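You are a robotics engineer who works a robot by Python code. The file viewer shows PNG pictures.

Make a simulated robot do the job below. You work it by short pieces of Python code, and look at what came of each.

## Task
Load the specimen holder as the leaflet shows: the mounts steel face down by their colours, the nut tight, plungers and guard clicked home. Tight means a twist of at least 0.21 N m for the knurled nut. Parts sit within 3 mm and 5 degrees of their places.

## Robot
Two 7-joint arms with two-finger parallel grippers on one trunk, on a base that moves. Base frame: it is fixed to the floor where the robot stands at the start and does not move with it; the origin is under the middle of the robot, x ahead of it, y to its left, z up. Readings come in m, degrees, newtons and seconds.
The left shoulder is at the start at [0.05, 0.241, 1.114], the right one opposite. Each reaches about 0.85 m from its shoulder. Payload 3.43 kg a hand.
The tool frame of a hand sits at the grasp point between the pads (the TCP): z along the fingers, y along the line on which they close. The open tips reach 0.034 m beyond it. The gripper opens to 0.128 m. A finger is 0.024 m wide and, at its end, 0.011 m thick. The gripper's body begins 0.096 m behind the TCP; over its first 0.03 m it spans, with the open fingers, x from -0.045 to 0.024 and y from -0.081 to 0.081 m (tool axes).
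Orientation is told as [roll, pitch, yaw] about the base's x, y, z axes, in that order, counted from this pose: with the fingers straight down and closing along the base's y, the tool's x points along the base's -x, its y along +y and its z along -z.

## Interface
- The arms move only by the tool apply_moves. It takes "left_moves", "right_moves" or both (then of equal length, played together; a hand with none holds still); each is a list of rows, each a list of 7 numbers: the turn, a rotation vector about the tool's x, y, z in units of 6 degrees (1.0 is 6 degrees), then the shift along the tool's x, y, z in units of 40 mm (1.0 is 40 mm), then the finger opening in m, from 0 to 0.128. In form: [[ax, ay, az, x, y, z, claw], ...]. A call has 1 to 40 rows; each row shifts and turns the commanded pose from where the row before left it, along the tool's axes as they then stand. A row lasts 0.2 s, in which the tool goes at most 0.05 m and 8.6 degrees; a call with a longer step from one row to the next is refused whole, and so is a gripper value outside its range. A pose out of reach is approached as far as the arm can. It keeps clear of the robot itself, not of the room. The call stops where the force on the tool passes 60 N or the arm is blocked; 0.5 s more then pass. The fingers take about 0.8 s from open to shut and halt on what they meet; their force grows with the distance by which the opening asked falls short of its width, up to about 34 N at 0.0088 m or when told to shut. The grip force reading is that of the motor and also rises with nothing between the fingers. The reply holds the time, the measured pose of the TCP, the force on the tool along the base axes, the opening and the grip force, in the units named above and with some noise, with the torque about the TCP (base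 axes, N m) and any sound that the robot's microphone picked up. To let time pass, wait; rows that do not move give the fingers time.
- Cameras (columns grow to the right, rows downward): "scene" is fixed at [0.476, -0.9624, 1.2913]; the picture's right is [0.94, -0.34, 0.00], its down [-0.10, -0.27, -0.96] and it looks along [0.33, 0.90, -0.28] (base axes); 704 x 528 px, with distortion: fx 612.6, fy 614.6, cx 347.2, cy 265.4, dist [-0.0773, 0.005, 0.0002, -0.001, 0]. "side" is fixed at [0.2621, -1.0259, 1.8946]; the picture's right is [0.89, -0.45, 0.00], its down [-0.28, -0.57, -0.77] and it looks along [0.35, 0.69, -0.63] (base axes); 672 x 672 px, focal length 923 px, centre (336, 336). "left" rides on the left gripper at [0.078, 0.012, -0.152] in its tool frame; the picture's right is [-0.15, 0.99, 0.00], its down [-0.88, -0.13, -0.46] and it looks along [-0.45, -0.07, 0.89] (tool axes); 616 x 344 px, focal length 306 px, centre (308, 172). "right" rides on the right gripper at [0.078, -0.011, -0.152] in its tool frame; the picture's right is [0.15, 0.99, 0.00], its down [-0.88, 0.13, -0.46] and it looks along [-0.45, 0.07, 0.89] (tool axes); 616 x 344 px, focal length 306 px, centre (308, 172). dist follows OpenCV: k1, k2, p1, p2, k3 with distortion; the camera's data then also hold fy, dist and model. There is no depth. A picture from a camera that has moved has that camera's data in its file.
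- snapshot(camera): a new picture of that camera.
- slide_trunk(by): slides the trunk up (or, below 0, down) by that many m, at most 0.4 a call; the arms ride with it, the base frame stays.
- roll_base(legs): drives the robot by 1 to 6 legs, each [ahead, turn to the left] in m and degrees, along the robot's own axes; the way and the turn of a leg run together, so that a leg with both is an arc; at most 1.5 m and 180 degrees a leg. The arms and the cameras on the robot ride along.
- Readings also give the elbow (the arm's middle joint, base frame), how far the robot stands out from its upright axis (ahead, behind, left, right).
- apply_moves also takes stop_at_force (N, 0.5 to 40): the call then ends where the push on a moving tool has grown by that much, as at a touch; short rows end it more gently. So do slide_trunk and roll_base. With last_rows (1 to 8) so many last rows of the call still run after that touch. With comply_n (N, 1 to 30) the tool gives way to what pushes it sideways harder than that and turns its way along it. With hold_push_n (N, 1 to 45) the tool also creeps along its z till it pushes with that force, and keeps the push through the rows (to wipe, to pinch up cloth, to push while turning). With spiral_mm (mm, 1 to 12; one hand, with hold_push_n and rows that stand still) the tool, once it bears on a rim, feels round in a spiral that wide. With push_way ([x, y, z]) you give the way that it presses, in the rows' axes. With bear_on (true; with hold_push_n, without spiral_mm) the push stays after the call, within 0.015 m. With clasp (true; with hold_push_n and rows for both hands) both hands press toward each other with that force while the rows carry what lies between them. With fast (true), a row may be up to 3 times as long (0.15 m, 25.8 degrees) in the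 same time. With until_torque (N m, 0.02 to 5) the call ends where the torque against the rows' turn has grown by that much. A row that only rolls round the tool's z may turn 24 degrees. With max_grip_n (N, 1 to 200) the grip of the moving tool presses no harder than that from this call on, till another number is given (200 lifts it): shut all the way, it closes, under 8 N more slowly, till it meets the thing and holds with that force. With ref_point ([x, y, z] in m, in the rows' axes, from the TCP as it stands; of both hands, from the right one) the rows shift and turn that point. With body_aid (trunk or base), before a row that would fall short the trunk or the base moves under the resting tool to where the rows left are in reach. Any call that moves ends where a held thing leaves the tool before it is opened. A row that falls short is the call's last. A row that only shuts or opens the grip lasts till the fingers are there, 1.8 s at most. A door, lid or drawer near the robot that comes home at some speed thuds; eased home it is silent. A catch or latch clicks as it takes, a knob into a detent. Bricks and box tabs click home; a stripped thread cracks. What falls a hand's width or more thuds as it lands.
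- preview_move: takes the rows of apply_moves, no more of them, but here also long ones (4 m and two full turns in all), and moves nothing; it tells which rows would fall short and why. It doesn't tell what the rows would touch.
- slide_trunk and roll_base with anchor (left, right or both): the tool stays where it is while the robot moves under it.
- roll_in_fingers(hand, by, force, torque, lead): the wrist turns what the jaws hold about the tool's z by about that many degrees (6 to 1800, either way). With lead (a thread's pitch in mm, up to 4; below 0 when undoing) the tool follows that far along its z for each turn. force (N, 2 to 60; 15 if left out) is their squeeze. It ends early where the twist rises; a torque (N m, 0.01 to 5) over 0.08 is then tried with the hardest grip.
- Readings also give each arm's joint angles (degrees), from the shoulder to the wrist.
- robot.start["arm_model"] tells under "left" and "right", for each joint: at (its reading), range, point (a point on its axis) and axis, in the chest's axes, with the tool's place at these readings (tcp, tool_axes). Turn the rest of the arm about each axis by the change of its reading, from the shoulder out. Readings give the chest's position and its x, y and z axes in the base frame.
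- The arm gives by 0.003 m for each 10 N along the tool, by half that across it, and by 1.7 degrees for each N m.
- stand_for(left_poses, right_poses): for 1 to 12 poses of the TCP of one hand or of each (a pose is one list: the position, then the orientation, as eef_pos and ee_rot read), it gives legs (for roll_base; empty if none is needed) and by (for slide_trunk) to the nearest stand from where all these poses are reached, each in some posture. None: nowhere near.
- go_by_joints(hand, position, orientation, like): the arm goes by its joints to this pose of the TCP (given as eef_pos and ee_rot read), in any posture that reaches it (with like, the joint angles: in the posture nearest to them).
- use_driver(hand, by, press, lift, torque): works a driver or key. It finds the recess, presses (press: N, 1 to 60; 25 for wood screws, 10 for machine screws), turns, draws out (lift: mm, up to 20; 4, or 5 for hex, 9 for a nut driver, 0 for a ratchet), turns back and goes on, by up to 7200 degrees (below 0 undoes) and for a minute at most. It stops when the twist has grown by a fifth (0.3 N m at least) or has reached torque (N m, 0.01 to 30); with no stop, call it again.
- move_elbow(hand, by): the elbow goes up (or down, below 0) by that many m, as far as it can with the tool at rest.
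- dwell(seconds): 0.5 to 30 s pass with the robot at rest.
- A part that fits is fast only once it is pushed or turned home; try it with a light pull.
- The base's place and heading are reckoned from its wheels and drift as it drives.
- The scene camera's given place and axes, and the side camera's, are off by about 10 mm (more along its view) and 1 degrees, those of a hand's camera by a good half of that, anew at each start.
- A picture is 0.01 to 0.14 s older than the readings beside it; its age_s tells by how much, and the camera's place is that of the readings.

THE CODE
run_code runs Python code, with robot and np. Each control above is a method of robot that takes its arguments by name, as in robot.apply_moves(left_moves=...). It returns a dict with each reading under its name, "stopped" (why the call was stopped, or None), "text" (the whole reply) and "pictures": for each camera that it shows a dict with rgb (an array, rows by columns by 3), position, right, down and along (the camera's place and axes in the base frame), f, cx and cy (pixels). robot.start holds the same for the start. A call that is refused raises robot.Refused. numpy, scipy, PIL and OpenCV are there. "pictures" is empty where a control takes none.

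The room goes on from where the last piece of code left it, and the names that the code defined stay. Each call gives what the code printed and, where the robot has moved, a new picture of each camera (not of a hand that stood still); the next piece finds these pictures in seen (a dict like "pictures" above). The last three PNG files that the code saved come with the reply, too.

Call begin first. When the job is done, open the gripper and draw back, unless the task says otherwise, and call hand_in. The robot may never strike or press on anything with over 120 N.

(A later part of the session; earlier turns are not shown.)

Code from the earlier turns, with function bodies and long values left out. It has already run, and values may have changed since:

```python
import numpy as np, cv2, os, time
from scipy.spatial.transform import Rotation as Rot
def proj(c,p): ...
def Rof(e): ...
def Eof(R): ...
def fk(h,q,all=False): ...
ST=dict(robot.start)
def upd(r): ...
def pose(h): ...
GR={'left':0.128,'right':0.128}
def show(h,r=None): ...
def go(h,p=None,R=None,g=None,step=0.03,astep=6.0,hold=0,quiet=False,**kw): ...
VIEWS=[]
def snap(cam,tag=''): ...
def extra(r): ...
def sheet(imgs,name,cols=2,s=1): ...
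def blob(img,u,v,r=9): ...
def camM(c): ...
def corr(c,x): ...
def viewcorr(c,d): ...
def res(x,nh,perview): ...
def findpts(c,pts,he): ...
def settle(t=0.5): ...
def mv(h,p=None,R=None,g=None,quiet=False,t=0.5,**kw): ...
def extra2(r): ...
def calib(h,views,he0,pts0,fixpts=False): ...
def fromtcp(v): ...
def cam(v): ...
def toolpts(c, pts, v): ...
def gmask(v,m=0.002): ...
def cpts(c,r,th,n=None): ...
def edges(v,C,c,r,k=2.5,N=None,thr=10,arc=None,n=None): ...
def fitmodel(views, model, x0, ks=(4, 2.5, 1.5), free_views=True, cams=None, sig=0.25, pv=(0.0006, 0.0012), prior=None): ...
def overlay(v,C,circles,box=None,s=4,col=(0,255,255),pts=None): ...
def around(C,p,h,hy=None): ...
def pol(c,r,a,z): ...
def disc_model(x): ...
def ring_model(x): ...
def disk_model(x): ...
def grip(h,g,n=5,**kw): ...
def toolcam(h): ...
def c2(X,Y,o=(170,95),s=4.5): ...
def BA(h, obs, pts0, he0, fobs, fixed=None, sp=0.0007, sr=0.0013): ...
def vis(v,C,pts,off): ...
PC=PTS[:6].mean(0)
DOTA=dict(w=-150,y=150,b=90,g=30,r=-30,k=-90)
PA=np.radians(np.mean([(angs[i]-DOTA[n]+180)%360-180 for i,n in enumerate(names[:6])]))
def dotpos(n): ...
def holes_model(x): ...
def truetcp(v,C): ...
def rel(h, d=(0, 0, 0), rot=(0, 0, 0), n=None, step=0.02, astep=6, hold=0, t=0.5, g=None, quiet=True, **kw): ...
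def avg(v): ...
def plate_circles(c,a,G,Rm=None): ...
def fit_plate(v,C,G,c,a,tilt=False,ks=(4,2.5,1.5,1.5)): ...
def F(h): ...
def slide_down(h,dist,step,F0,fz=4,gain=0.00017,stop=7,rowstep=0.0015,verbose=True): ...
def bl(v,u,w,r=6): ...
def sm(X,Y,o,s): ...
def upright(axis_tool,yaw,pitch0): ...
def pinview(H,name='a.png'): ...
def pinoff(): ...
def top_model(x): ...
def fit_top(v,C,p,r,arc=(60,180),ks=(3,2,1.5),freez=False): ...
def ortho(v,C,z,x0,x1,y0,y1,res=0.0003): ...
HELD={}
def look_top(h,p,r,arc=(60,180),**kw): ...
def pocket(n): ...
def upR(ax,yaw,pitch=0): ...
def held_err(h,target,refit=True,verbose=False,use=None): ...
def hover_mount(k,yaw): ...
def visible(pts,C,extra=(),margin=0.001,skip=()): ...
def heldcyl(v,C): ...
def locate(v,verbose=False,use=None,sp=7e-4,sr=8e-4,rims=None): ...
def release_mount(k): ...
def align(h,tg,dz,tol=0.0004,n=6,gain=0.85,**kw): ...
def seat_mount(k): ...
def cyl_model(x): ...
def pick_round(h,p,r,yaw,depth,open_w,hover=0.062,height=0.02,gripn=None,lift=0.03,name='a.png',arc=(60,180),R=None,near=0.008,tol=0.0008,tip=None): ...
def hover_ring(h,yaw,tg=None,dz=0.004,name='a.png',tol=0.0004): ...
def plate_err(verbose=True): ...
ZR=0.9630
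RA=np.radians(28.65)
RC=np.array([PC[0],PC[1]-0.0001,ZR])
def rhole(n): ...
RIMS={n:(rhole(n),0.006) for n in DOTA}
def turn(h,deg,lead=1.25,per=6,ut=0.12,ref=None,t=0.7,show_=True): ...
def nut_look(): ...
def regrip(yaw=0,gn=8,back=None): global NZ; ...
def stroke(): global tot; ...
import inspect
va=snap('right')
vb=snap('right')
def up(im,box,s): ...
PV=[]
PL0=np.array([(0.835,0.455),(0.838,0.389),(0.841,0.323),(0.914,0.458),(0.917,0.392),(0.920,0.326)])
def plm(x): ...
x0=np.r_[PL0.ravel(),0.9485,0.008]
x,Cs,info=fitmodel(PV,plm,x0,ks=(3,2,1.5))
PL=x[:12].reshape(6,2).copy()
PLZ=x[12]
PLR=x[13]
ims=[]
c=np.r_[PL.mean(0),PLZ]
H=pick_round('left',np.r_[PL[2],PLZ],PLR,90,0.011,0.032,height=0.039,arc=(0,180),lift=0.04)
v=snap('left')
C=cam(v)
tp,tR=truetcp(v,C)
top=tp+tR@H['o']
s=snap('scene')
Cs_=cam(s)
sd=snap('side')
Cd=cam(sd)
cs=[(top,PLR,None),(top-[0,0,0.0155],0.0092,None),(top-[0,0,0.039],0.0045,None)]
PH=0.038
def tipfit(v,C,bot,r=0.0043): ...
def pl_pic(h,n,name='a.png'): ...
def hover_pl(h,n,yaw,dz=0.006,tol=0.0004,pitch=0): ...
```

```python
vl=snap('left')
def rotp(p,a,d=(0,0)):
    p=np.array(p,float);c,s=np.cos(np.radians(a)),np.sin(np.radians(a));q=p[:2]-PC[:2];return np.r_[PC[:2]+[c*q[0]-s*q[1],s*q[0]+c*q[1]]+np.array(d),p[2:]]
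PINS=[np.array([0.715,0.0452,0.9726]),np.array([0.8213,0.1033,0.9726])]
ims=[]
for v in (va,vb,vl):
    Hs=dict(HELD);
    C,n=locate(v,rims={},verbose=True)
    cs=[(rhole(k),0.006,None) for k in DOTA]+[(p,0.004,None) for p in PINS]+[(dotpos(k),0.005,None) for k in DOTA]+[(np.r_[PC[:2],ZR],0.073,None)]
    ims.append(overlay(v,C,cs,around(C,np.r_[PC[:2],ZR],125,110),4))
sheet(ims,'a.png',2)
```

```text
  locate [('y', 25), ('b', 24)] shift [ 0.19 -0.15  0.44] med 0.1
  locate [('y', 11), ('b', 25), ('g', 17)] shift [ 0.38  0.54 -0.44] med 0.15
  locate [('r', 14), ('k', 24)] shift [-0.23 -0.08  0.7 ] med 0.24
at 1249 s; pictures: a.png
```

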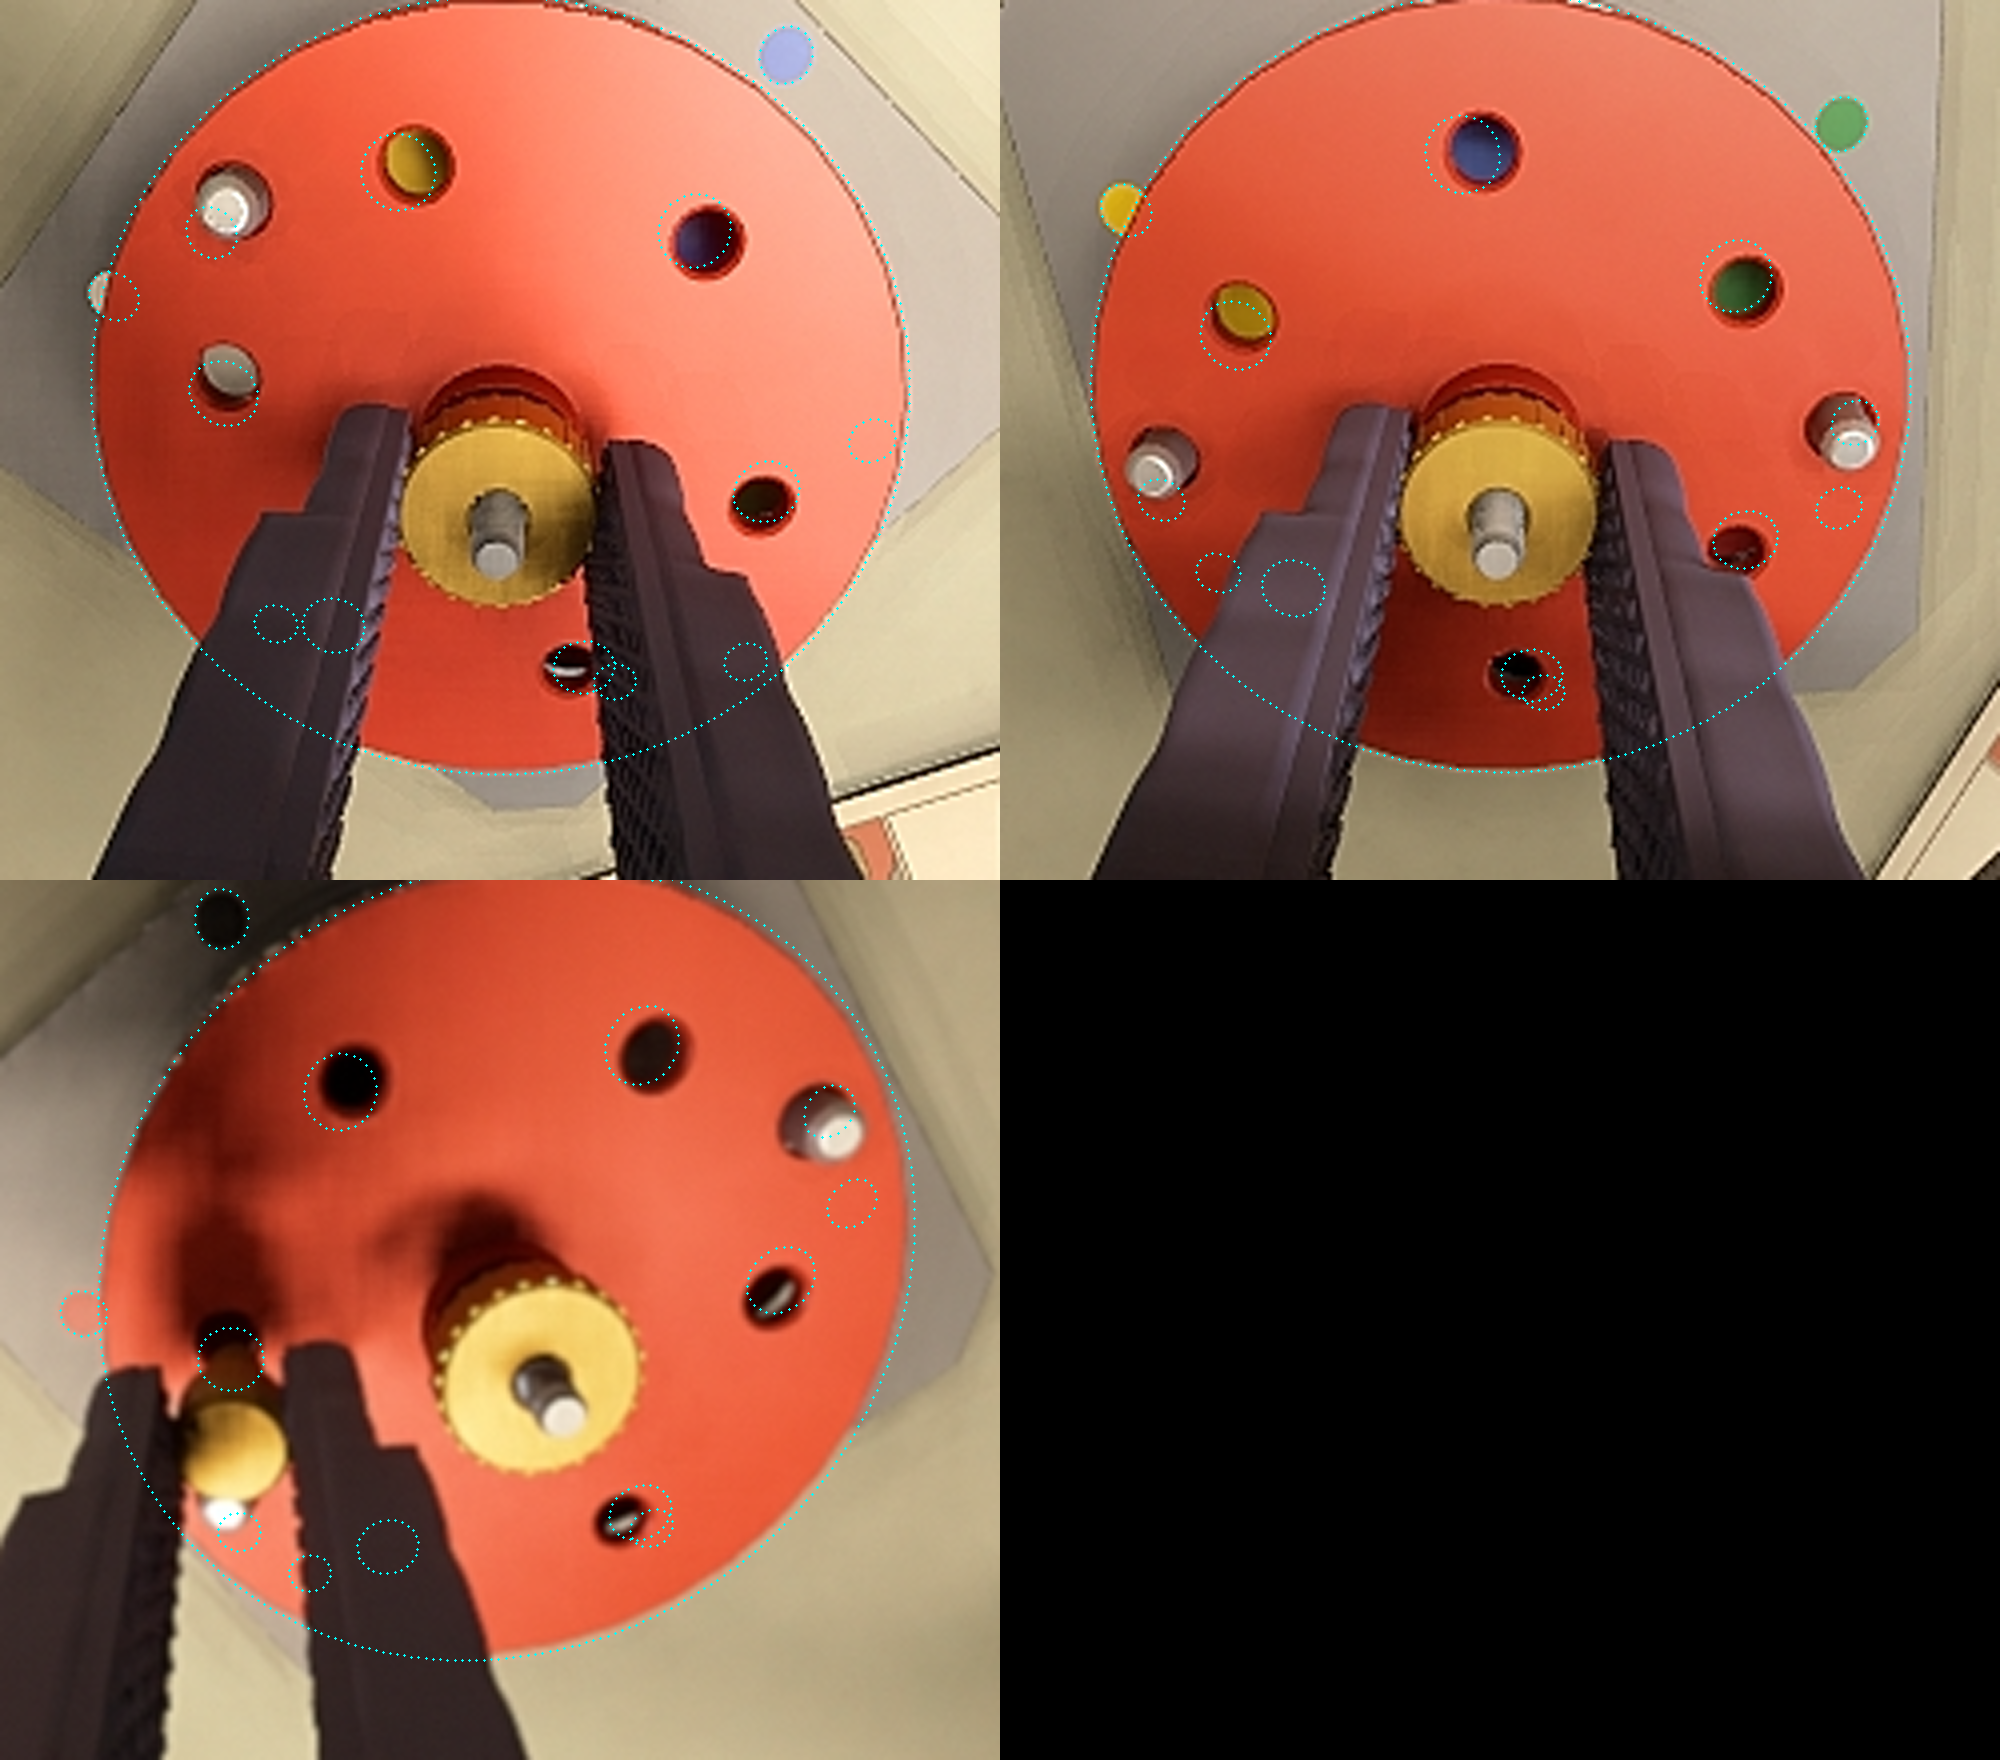

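```python
def isview(o): return isinstance(o,dict) and 'rgb' in o
for k,o in list(globals().items()):
    if isview(o): print(k,o.get('cam'),o.get('t'),np.round(o['position'],2),list(o.keys()) if k=='vl' else '')
    elif isinstance(o,(list,tuple)) and len(o) and all(isview(a) for a in o): print(k,'list',len(o),[(a.get('cam'),a.get('t')) for a in o])
    elif isinstance(o,dict) and len(o) and k!='_' and all(isview(a) for a in o.values()): print(k,'dict',list(o.keys()))
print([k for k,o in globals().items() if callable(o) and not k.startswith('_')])
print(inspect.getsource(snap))
print(RC,np.degrees(RA),PA)
def redm(x): return [(rotp(rhole(k),x[0]*1000,x[1:3]),0.006,(0,180)) for k in DOTA]
for v in (va,vb,vl):
    C,n=locate(v,rims={})
    x,_,info=fitmodel([v],redm,[-0.003,0,0],ks=(2.5,1.5),free_views=False,cams=[C]);print('red',np.round(x*1000,2),info['n'],info['med'])
    for p in PINS:
        try:
            xx,info=fit_top(v,C,rotp(p,-3.7),0.003,arc=(0,180),ks=(2.5,1.5));d=xx[:2]-PC[:2];print('  pin ang',np.degrees(np.arctan2(d[1],d[0]))%180-PA,np.linalg.norm(d),info['n'],info['med'])
        except Exception as e: print('  pin hidden')
```

```text
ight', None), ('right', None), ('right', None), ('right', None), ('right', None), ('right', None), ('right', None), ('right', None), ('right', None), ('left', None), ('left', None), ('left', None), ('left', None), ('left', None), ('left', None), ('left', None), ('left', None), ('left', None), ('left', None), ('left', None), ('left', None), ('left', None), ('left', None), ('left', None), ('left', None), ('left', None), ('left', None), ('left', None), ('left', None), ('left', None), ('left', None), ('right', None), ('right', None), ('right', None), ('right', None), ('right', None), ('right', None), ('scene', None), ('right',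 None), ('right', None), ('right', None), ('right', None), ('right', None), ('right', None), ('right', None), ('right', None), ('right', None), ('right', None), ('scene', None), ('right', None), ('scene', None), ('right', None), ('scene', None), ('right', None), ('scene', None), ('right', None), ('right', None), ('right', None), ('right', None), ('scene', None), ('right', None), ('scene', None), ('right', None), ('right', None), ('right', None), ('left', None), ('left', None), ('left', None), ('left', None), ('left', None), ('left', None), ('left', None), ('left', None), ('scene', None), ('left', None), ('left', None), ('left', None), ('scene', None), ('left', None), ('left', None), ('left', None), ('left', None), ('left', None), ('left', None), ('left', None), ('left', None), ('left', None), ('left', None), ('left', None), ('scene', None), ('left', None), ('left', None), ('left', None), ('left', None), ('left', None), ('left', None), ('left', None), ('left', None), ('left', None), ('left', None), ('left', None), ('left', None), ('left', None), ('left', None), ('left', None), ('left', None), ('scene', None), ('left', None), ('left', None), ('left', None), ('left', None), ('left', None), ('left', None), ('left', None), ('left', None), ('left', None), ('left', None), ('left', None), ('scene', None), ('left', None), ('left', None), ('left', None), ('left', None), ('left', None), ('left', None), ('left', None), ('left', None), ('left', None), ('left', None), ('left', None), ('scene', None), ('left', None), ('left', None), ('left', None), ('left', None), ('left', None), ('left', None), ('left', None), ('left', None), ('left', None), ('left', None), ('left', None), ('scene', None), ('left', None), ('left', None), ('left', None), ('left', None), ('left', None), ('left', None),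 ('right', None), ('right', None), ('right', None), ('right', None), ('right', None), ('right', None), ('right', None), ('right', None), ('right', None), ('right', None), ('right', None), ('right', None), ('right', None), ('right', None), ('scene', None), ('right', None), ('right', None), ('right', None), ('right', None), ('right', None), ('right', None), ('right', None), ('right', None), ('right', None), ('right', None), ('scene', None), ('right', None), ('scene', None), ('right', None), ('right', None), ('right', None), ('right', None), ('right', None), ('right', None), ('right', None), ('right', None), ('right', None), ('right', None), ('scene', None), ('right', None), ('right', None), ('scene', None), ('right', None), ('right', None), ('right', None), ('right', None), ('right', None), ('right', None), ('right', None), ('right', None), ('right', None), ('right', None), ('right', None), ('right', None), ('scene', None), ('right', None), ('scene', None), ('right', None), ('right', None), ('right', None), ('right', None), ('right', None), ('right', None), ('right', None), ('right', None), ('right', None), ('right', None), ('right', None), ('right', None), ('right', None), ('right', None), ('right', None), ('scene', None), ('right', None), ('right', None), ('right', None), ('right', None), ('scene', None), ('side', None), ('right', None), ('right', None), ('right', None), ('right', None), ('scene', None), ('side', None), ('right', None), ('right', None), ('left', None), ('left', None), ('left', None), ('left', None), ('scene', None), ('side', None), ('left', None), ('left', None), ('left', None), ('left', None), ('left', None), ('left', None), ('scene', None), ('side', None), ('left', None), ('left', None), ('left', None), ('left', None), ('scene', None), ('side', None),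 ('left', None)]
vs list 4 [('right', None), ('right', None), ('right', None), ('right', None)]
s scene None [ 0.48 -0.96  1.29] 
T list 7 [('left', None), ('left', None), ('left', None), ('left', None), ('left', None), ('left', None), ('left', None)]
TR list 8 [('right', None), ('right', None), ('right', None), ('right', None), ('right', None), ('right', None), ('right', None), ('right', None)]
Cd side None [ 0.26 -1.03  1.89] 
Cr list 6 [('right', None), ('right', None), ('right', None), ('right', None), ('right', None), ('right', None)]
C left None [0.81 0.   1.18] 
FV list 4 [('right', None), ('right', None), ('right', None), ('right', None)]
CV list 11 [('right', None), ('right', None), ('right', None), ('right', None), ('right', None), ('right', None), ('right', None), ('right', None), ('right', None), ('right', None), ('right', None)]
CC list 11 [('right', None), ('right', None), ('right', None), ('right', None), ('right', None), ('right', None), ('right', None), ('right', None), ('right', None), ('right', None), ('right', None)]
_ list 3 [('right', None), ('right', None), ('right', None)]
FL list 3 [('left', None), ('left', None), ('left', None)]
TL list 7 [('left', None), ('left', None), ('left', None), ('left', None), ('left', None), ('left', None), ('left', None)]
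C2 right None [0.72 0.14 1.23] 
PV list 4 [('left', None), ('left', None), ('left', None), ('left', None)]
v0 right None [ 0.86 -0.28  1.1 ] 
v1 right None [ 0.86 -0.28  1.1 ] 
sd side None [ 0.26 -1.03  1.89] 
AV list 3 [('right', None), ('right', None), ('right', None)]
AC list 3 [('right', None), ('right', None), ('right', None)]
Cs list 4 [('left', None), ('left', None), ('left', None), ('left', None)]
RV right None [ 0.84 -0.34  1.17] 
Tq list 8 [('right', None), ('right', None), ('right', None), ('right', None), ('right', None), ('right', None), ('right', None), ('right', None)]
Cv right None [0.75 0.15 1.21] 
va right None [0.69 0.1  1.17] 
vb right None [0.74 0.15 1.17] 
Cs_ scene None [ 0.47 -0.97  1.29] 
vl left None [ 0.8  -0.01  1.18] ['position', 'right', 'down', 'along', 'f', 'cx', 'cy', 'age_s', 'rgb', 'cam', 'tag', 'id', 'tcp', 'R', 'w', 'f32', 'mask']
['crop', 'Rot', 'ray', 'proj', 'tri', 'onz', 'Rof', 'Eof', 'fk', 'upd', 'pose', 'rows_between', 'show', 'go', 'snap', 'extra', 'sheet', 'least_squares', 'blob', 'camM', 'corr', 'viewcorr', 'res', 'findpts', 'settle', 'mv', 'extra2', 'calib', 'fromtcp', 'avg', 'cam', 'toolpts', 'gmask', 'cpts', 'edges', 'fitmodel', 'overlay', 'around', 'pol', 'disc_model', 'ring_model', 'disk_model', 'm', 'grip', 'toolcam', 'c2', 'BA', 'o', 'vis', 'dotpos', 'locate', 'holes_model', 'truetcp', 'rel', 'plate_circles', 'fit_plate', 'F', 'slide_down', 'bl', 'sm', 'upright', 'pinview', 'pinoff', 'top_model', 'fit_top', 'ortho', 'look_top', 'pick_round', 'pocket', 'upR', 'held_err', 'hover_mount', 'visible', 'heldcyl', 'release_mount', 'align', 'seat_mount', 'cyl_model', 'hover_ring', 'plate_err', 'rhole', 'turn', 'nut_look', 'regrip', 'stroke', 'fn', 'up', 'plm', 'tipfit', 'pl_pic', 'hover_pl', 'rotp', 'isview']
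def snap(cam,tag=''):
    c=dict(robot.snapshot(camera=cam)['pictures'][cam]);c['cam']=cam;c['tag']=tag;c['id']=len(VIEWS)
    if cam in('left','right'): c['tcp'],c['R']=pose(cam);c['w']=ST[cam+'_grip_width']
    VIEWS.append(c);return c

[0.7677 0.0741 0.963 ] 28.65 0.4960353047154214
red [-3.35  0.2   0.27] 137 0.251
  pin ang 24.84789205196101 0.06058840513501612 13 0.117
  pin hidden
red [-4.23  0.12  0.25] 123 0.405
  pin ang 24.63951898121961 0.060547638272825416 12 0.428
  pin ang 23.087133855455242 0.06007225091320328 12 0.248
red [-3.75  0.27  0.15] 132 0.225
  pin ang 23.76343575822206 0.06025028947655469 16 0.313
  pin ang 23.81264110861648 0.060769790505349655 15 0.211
at 1249 s; pictures: none, as the robot has not moved
```

```python
sc=[v['id'] for v in VIEWS if v['cam']=='scene'];print(sc,len(VIEWS))
near=[v['id'] for v in VIEWS if v['cam'] in('left','right') and np.linalg.norm(v['tcp'][:2]-PC[:2])<0.12]
print(near[:60])
ims=[]
for i in sc[-14:]:
    v=VIEWS[i];C=cam(v);im=overlay(v,C,[],around(C,PC+[0,0,0.025],50,28),6);cv2.putText(im,str(i),(5,20),0,0.7,(0,255,255),2);ims.append(im)
sheet(ims,'a.png',3)
ims=[]
for i in near[:48:4]:
    v=VIEWS[i];C=cam(v);im=overlay(v,C,[],around(C,PC,120,100),2);cv2.putText(im,str(i),(5,20),0,0.7,(0,255,255),2);ims.append(im)
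sheet(ims,'b.png',4)
```

```text
[90, 101, 103, 105, 107, 112, 114, 126, 130, 142, 159, 171, 183, 195, 216, 227, 229, 240, 243, 256, 258, 274, 279, 285, 293, 301, 307] 310
[2, 3, 4, 5, 6, 7, 8, 9, 10, 11, 12, 13, 14, 15, 16, 17, 18, 19, 20, 21, 22, 23, 24, 25, 26, 27, 28, 29, 30, 31, 32, 49, 50, 51, 52, 53, 54, 55, 56, 57, 58, 59, 60, 61, 62, 63, 64, 65, 66, 67, 68, 69, 70, 71, 72, 73, 74, 75, 76, 89]
at 1249 s; pictures: a.png, b.png
```

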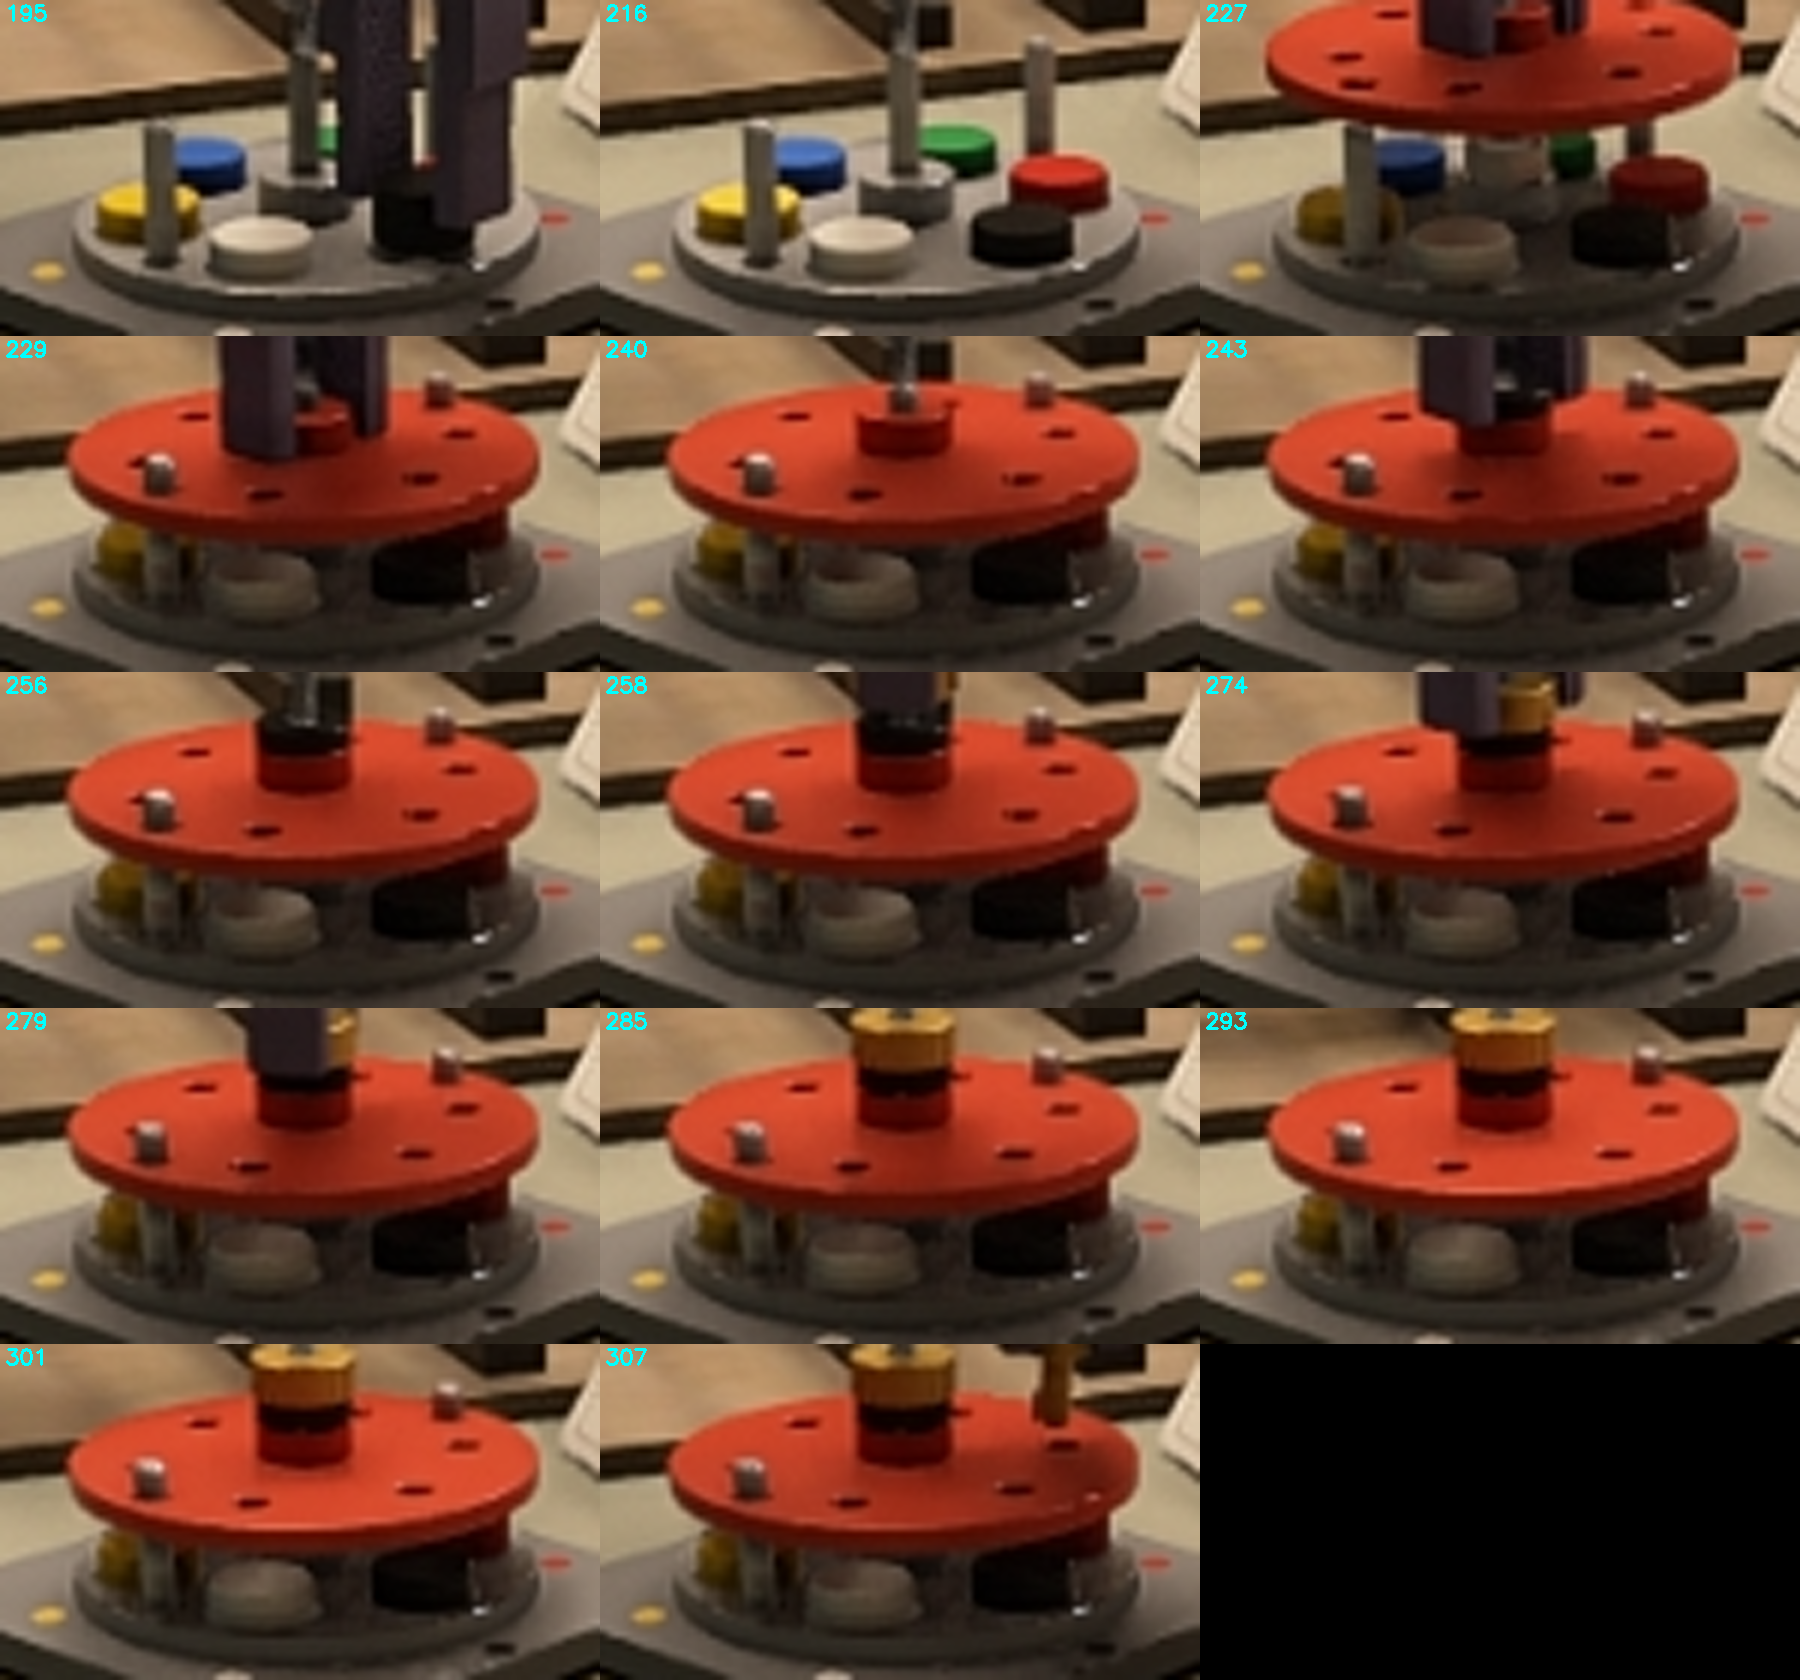

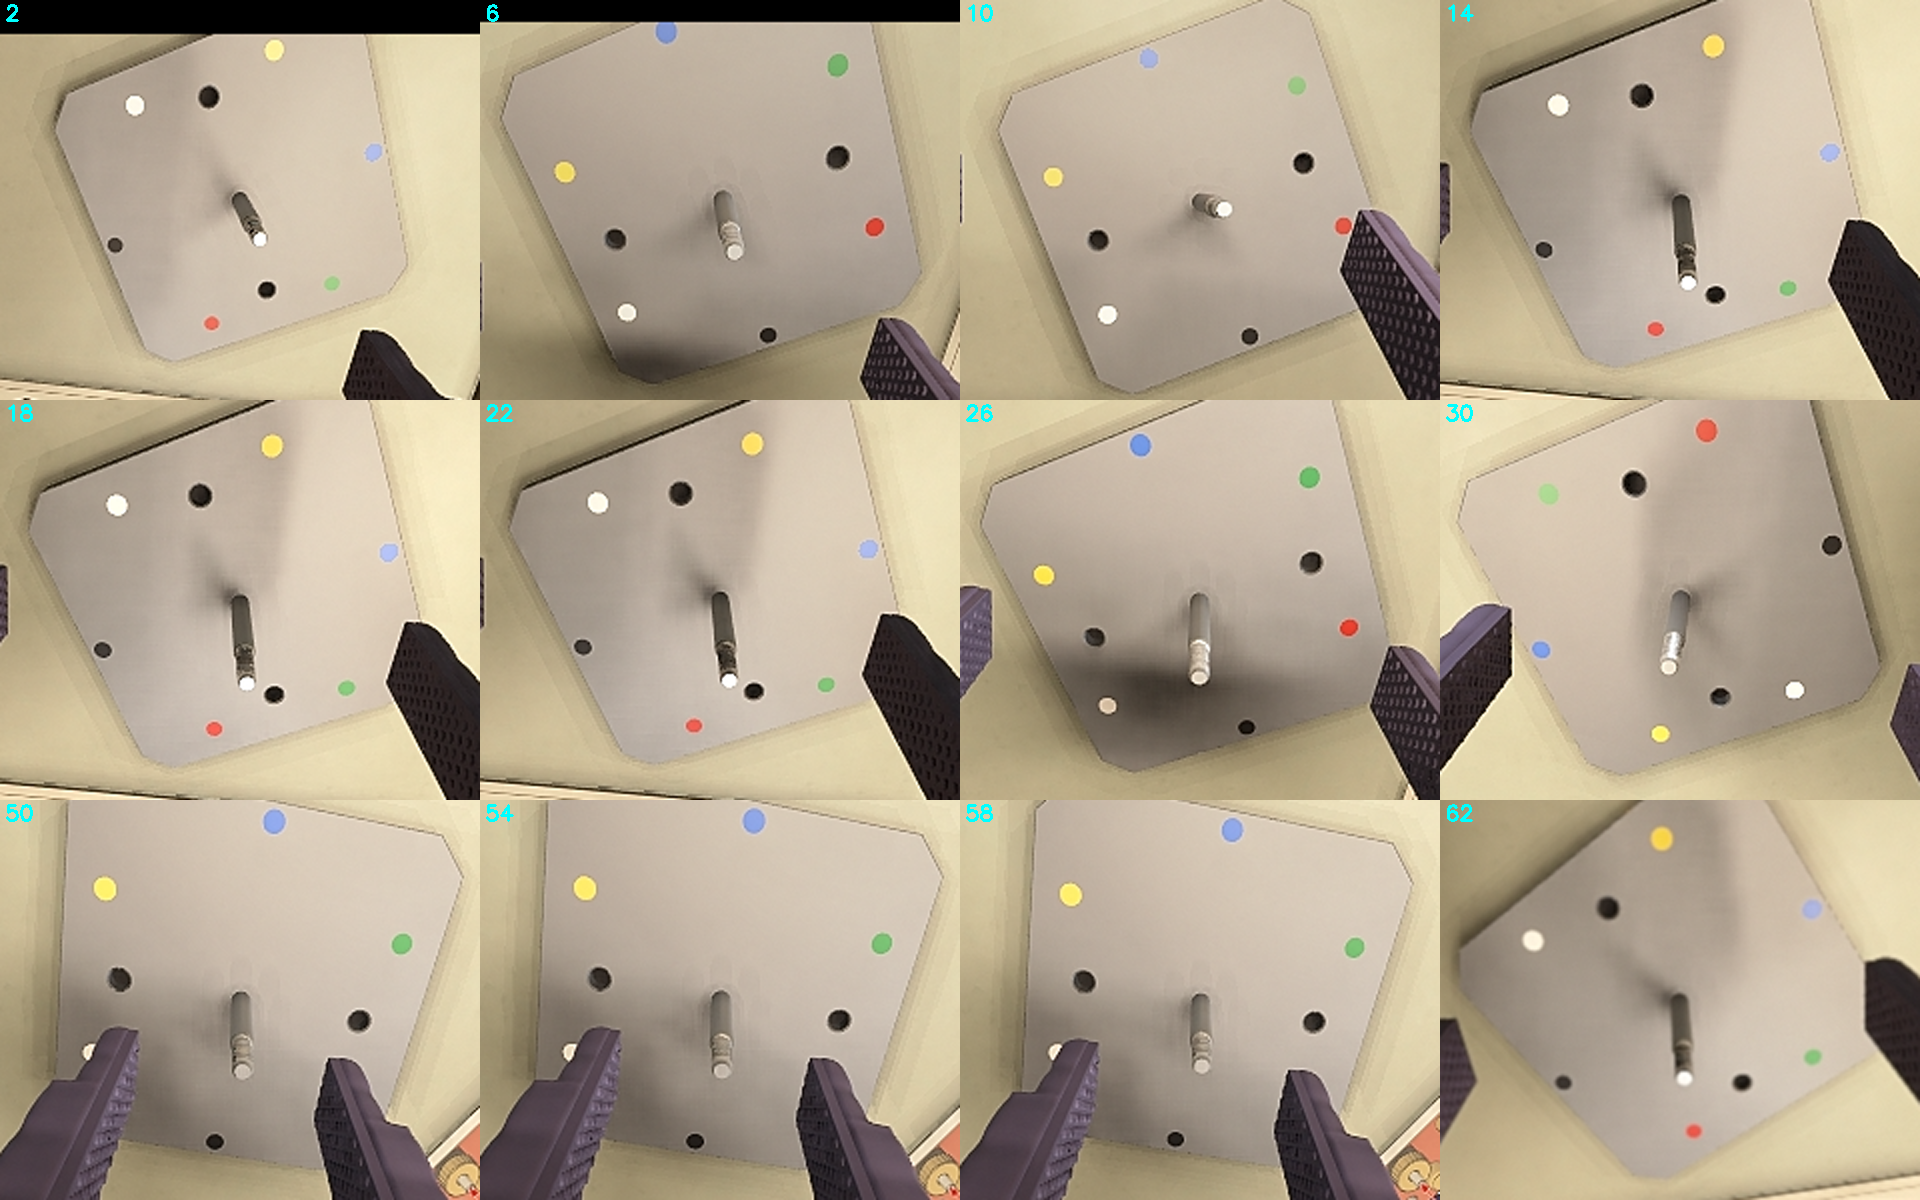

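```python
rel('left',[0,0,0.06],step=0.01)
mv('left',[0.70,0.38,1.10],[0,0,60],quiet=True)
RIMS0=dict(RIMS)
RANG=-3.7
def set_rims(a,skip=()):
    global RANG
    RANG=a;RIMS.clear()
    for k in DOTA:
        if k not in skip: RIMS[k]=(pol(PC,0.0498,PA+np.radians(DOTA[k]+a),ZR),0.006)
def red_angle(v,a0=None,verbose=True,holes=None):
    a0=RANG if a0 is None else a0
    C,n=locate(v,rims={})
    hs=list(RIMS) if holes is None else holes
    m=lambda x:[(pol(PC,0.0498,PA+np.radians(DOTA[k]+x[0]*1000),ZR)+[x[1],x[2],0],0.0059,(0,180)) for k in hs]
    # coarse search, then fit
    best=None
    for a in np.arange(a0-6,a0+6.1,2.0):
        try: x,_,info=fitmodel([v],m,[a/1000,0,0],ks=(2,1.5),free_views=False,cams=[C],prior=lambda x:np.array(x[1:3])/0.0005)
        except Exception: continue
        sc=info['n']/(0.3+info['med'])
        if best is None or sc>best[0]: best=(sc,x,info)
    _,x,info=best;a=x[0]*1000;pa=[]
    for j in (180,0):
        p=pol(PC,0.0605,PA+np.radians(j+a*1.1),0.9726)
        try:
            xx,i2=fit_top(v,C,p,0.003,arc=(0,180),ks=(2.5,1.5));d=xx[:2]-PC[:2]
            if i2['n']>=10: pa.append(round((np.degrees(np.arctan2(d[1],d[0])-PA)-j+180)%360-180,2))
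        except Exception: pass
    if verbose: print('red plate angle',round(a,2),'centre',np.round(x[1:]*1000,2),info['n'],info['med'],'pin tops',pa,'dots',n)
    return a,C
def red_pic(v,C):
    cs=[(pol(PC,0.0498,PA+np.radians(DOTA[k]),ZR),0.006,None) for k in DOTA]+[(pol(PC,0.0605,PA+j,0.9726),0.004,None) for j in (0,np.pi)]+[(dotpos(k),0.005,None) for k in DOTA]
    return overlay(v,C,cs,around(C,np.r_[PC[:2],ZR],125,115),3)
set_rims(-3.7)
for v in (va,vb,vl,VIEWS[257]): red_angle(v,-2)
mv('right',[0.80,-0.30,1.10],[0,0,-70],g=0.042,quiet=True)
mv('right',[PC[0],PC[1],1.10],[0,0,-75],quiet=True)
mv('right',[PC[0],PC[1],1.055],[0,0,-75],quiet=True)
v,C,tp,tR,z,info=nut_look();e=np.r_[PC[:2],0.995+0.025]-tp;print(z,e)
a,C=red_angle(v)
rel('right',e+[0,0,0.002],step=0.005,stop_at_force=4,quiet=False)
regrip(ST['right_ee_rot'][2],gn=200)
v=snap('right');a,C=red_angle(v);sheet([red_pic(v,C)],'a.png',1)
```

```text
red plate angle -3.16 centre [0.23 0.28] 131 0.333 pin tops [np.float64(-3.08)] dots 2
red plate angle -3.87 centre [0.24 0.26] 127 0.42 pin tops [np.float64(-4.77), np.float64(-4.23)] dots 3
red plate angle -3.49 centre [0.33 0.05] 138 0.239 pin tops [np.float64(-4.14), np.float64(-4.11)] dots 2
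red plate angle 0.57 centre [0.35 0.09] 132 0.279 pin tops [np.float64(0.55)] dots 3
0.9949002394446465 [ 0.0005 -0.0011 -0.0359]
red plate angle -3.83 centre [0.03 0.13] 113 0.276 pin tops [] dots 3
right t 1263.9 pos [0.7686, 0.0739, 1.0218] rot [0.2, 0.1, -75.3] F [-0.2, -1.1, 0.1] M [-0.01, -0.01, 0.01] w 0.0419 gf 0.0 q [98.3, -4.0, -97.4, 63.8, -79.0, 86.5, -37.6] stop None
right t 1265.6 pos [0.7687, 0.074, 1.0218] rot [0.2, 0.1, -75.3] F [0.7, -0.7, -0.1] M [-0.01, -0.01, 0.0] w 0.0397 gf 0.0 q [98.3, -4.1, -97.4, 63.8, -79.0, 86.5, -37.6] stop None
 nut top 0.995 0.601 tcp err [-0.75  0.16 -2.19] axis err [-0.8   0.11] tilt [-0.11  0.08  0.  ]
 nut top 0.995 0.386 tcp err [ 0.07  0.58 -0.03] axis err [0.03 0.52] tilt [-0.13  0.08  0.  ]
 nut top 0.9953 0.511 tcp err [-0.43 -0.83 -0.61] axis err [-0.4  -0.64] tilt [ 0.36 -0.06  0.  ]
 nut top 0.9951 0.543 tcp err [-0.19 -0.3  -0.07] axis err [-0.22 -0.32] tilt [-0.03  0.06  0.  ]
right t 1273.5 pos [0.7682, 0.0743, 1.0198] rot [0.1, -0.1, -75.2] F [-0.6, -0.9, 0.6] M [-0.02, 0.03, 0.04] w 0.0307 gf 34.2 q [98.1, -4.1, -97.5, 63.9, -79.1, 86.4, -37.4] stop None
red plate angle -3.8 centre [0.03 0.38] 125 0.351 pin tops [np.float64(-4.71)] dots 3
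at 1274 s; pictures: scene, right, left, side, a.png
```

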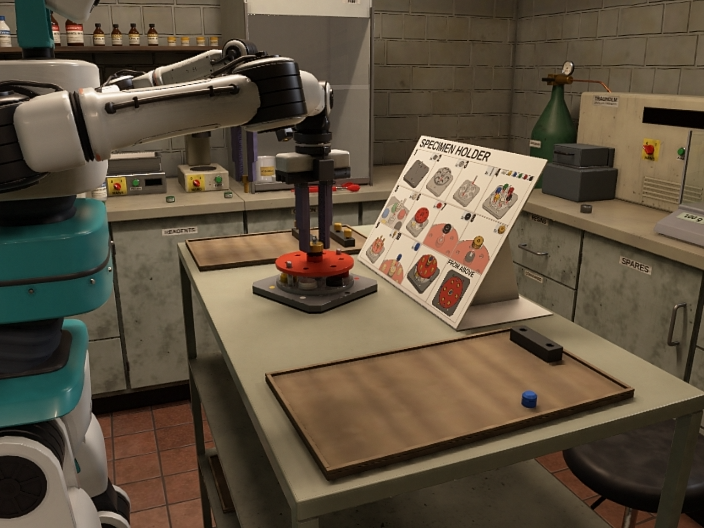

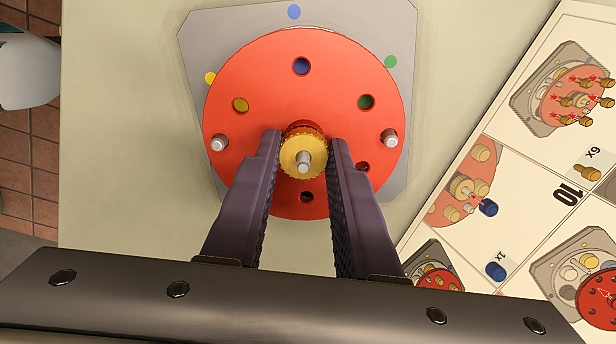

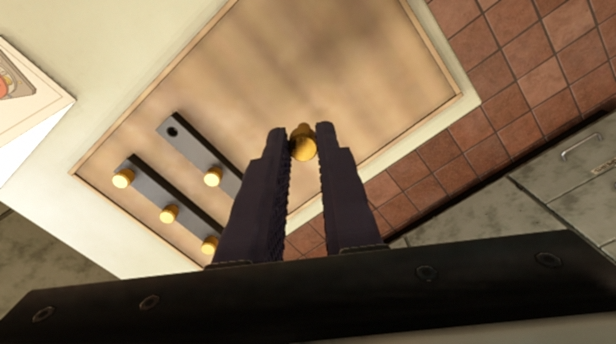

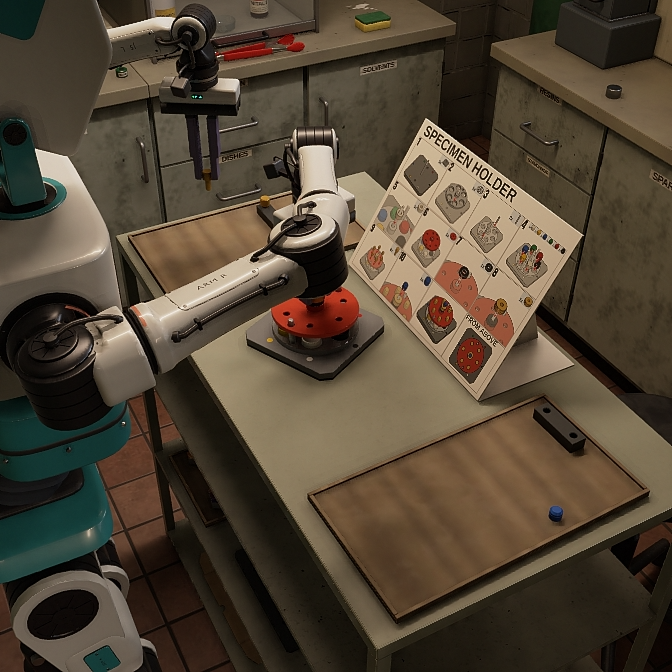

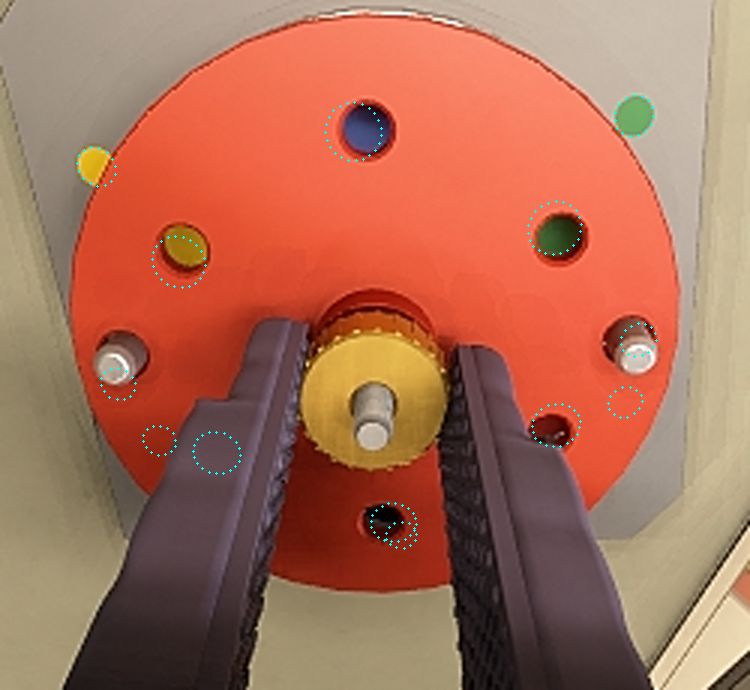

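```python
def nstep(deg,n=None):
    n=n or max(1,int(round(abs(deg))))
    r=upd(robot.apply_moves(right_moves=[[0,0,deg/n/6,0,0,1.25/1000*deg/n/360/0.04,GR['right']]]*n,until_torque=0.6));extra2(r);m=r['right_moment'][2];st=r['stopped']
    settle(0.8);v=snap('right');print('yaw',ST['right_ee_rot'][2],'M end',m,'rest',ST['right_moment'][2],'F',ST['right_contact_force'],st,end=' | ')
    a,C=red_angle(v);set_rims(a);return a,v,C
for i in range(4):
    a,v,C=nstep(-2)
    if a>1.5: break
sheet([red_pic(v,C)],'a.png',1)
```

```text
yaw -73.2 M end -0.24 rest -0.05 F [0.2, 0.5, 2.5] None | red plate angle -2.49 centre [0.33 0.35] 121 0.434 pin tops [] dots 3
yaw -71.2 M end -0.27 rest -0.04 F [-2.8, 0.6, 2.1] None | red plate angle -1.48 centre [0.27 0.4 ] 124 0.352 pin tops [np.float64(-1.84)] dots 3
yaw -69.3 M end -0.31 rest -0.04 F [-0.2, 0.0, 3.3] None | red plate angle -0.51 centre [0.37 0.19] 120 0.284 pin tops [np.float64(-0.56)] dots 3
yaw -67.1 M end -0.28 rest -0.07 F [-0.3, 0.4, 3.6] None | red plate angle 0.42 centre [0.12 0.32] 124 0.378 pin tops [np.float64(-0.4)] dots 3
at 1280 s; pictures: scene, right, side, a.png
```

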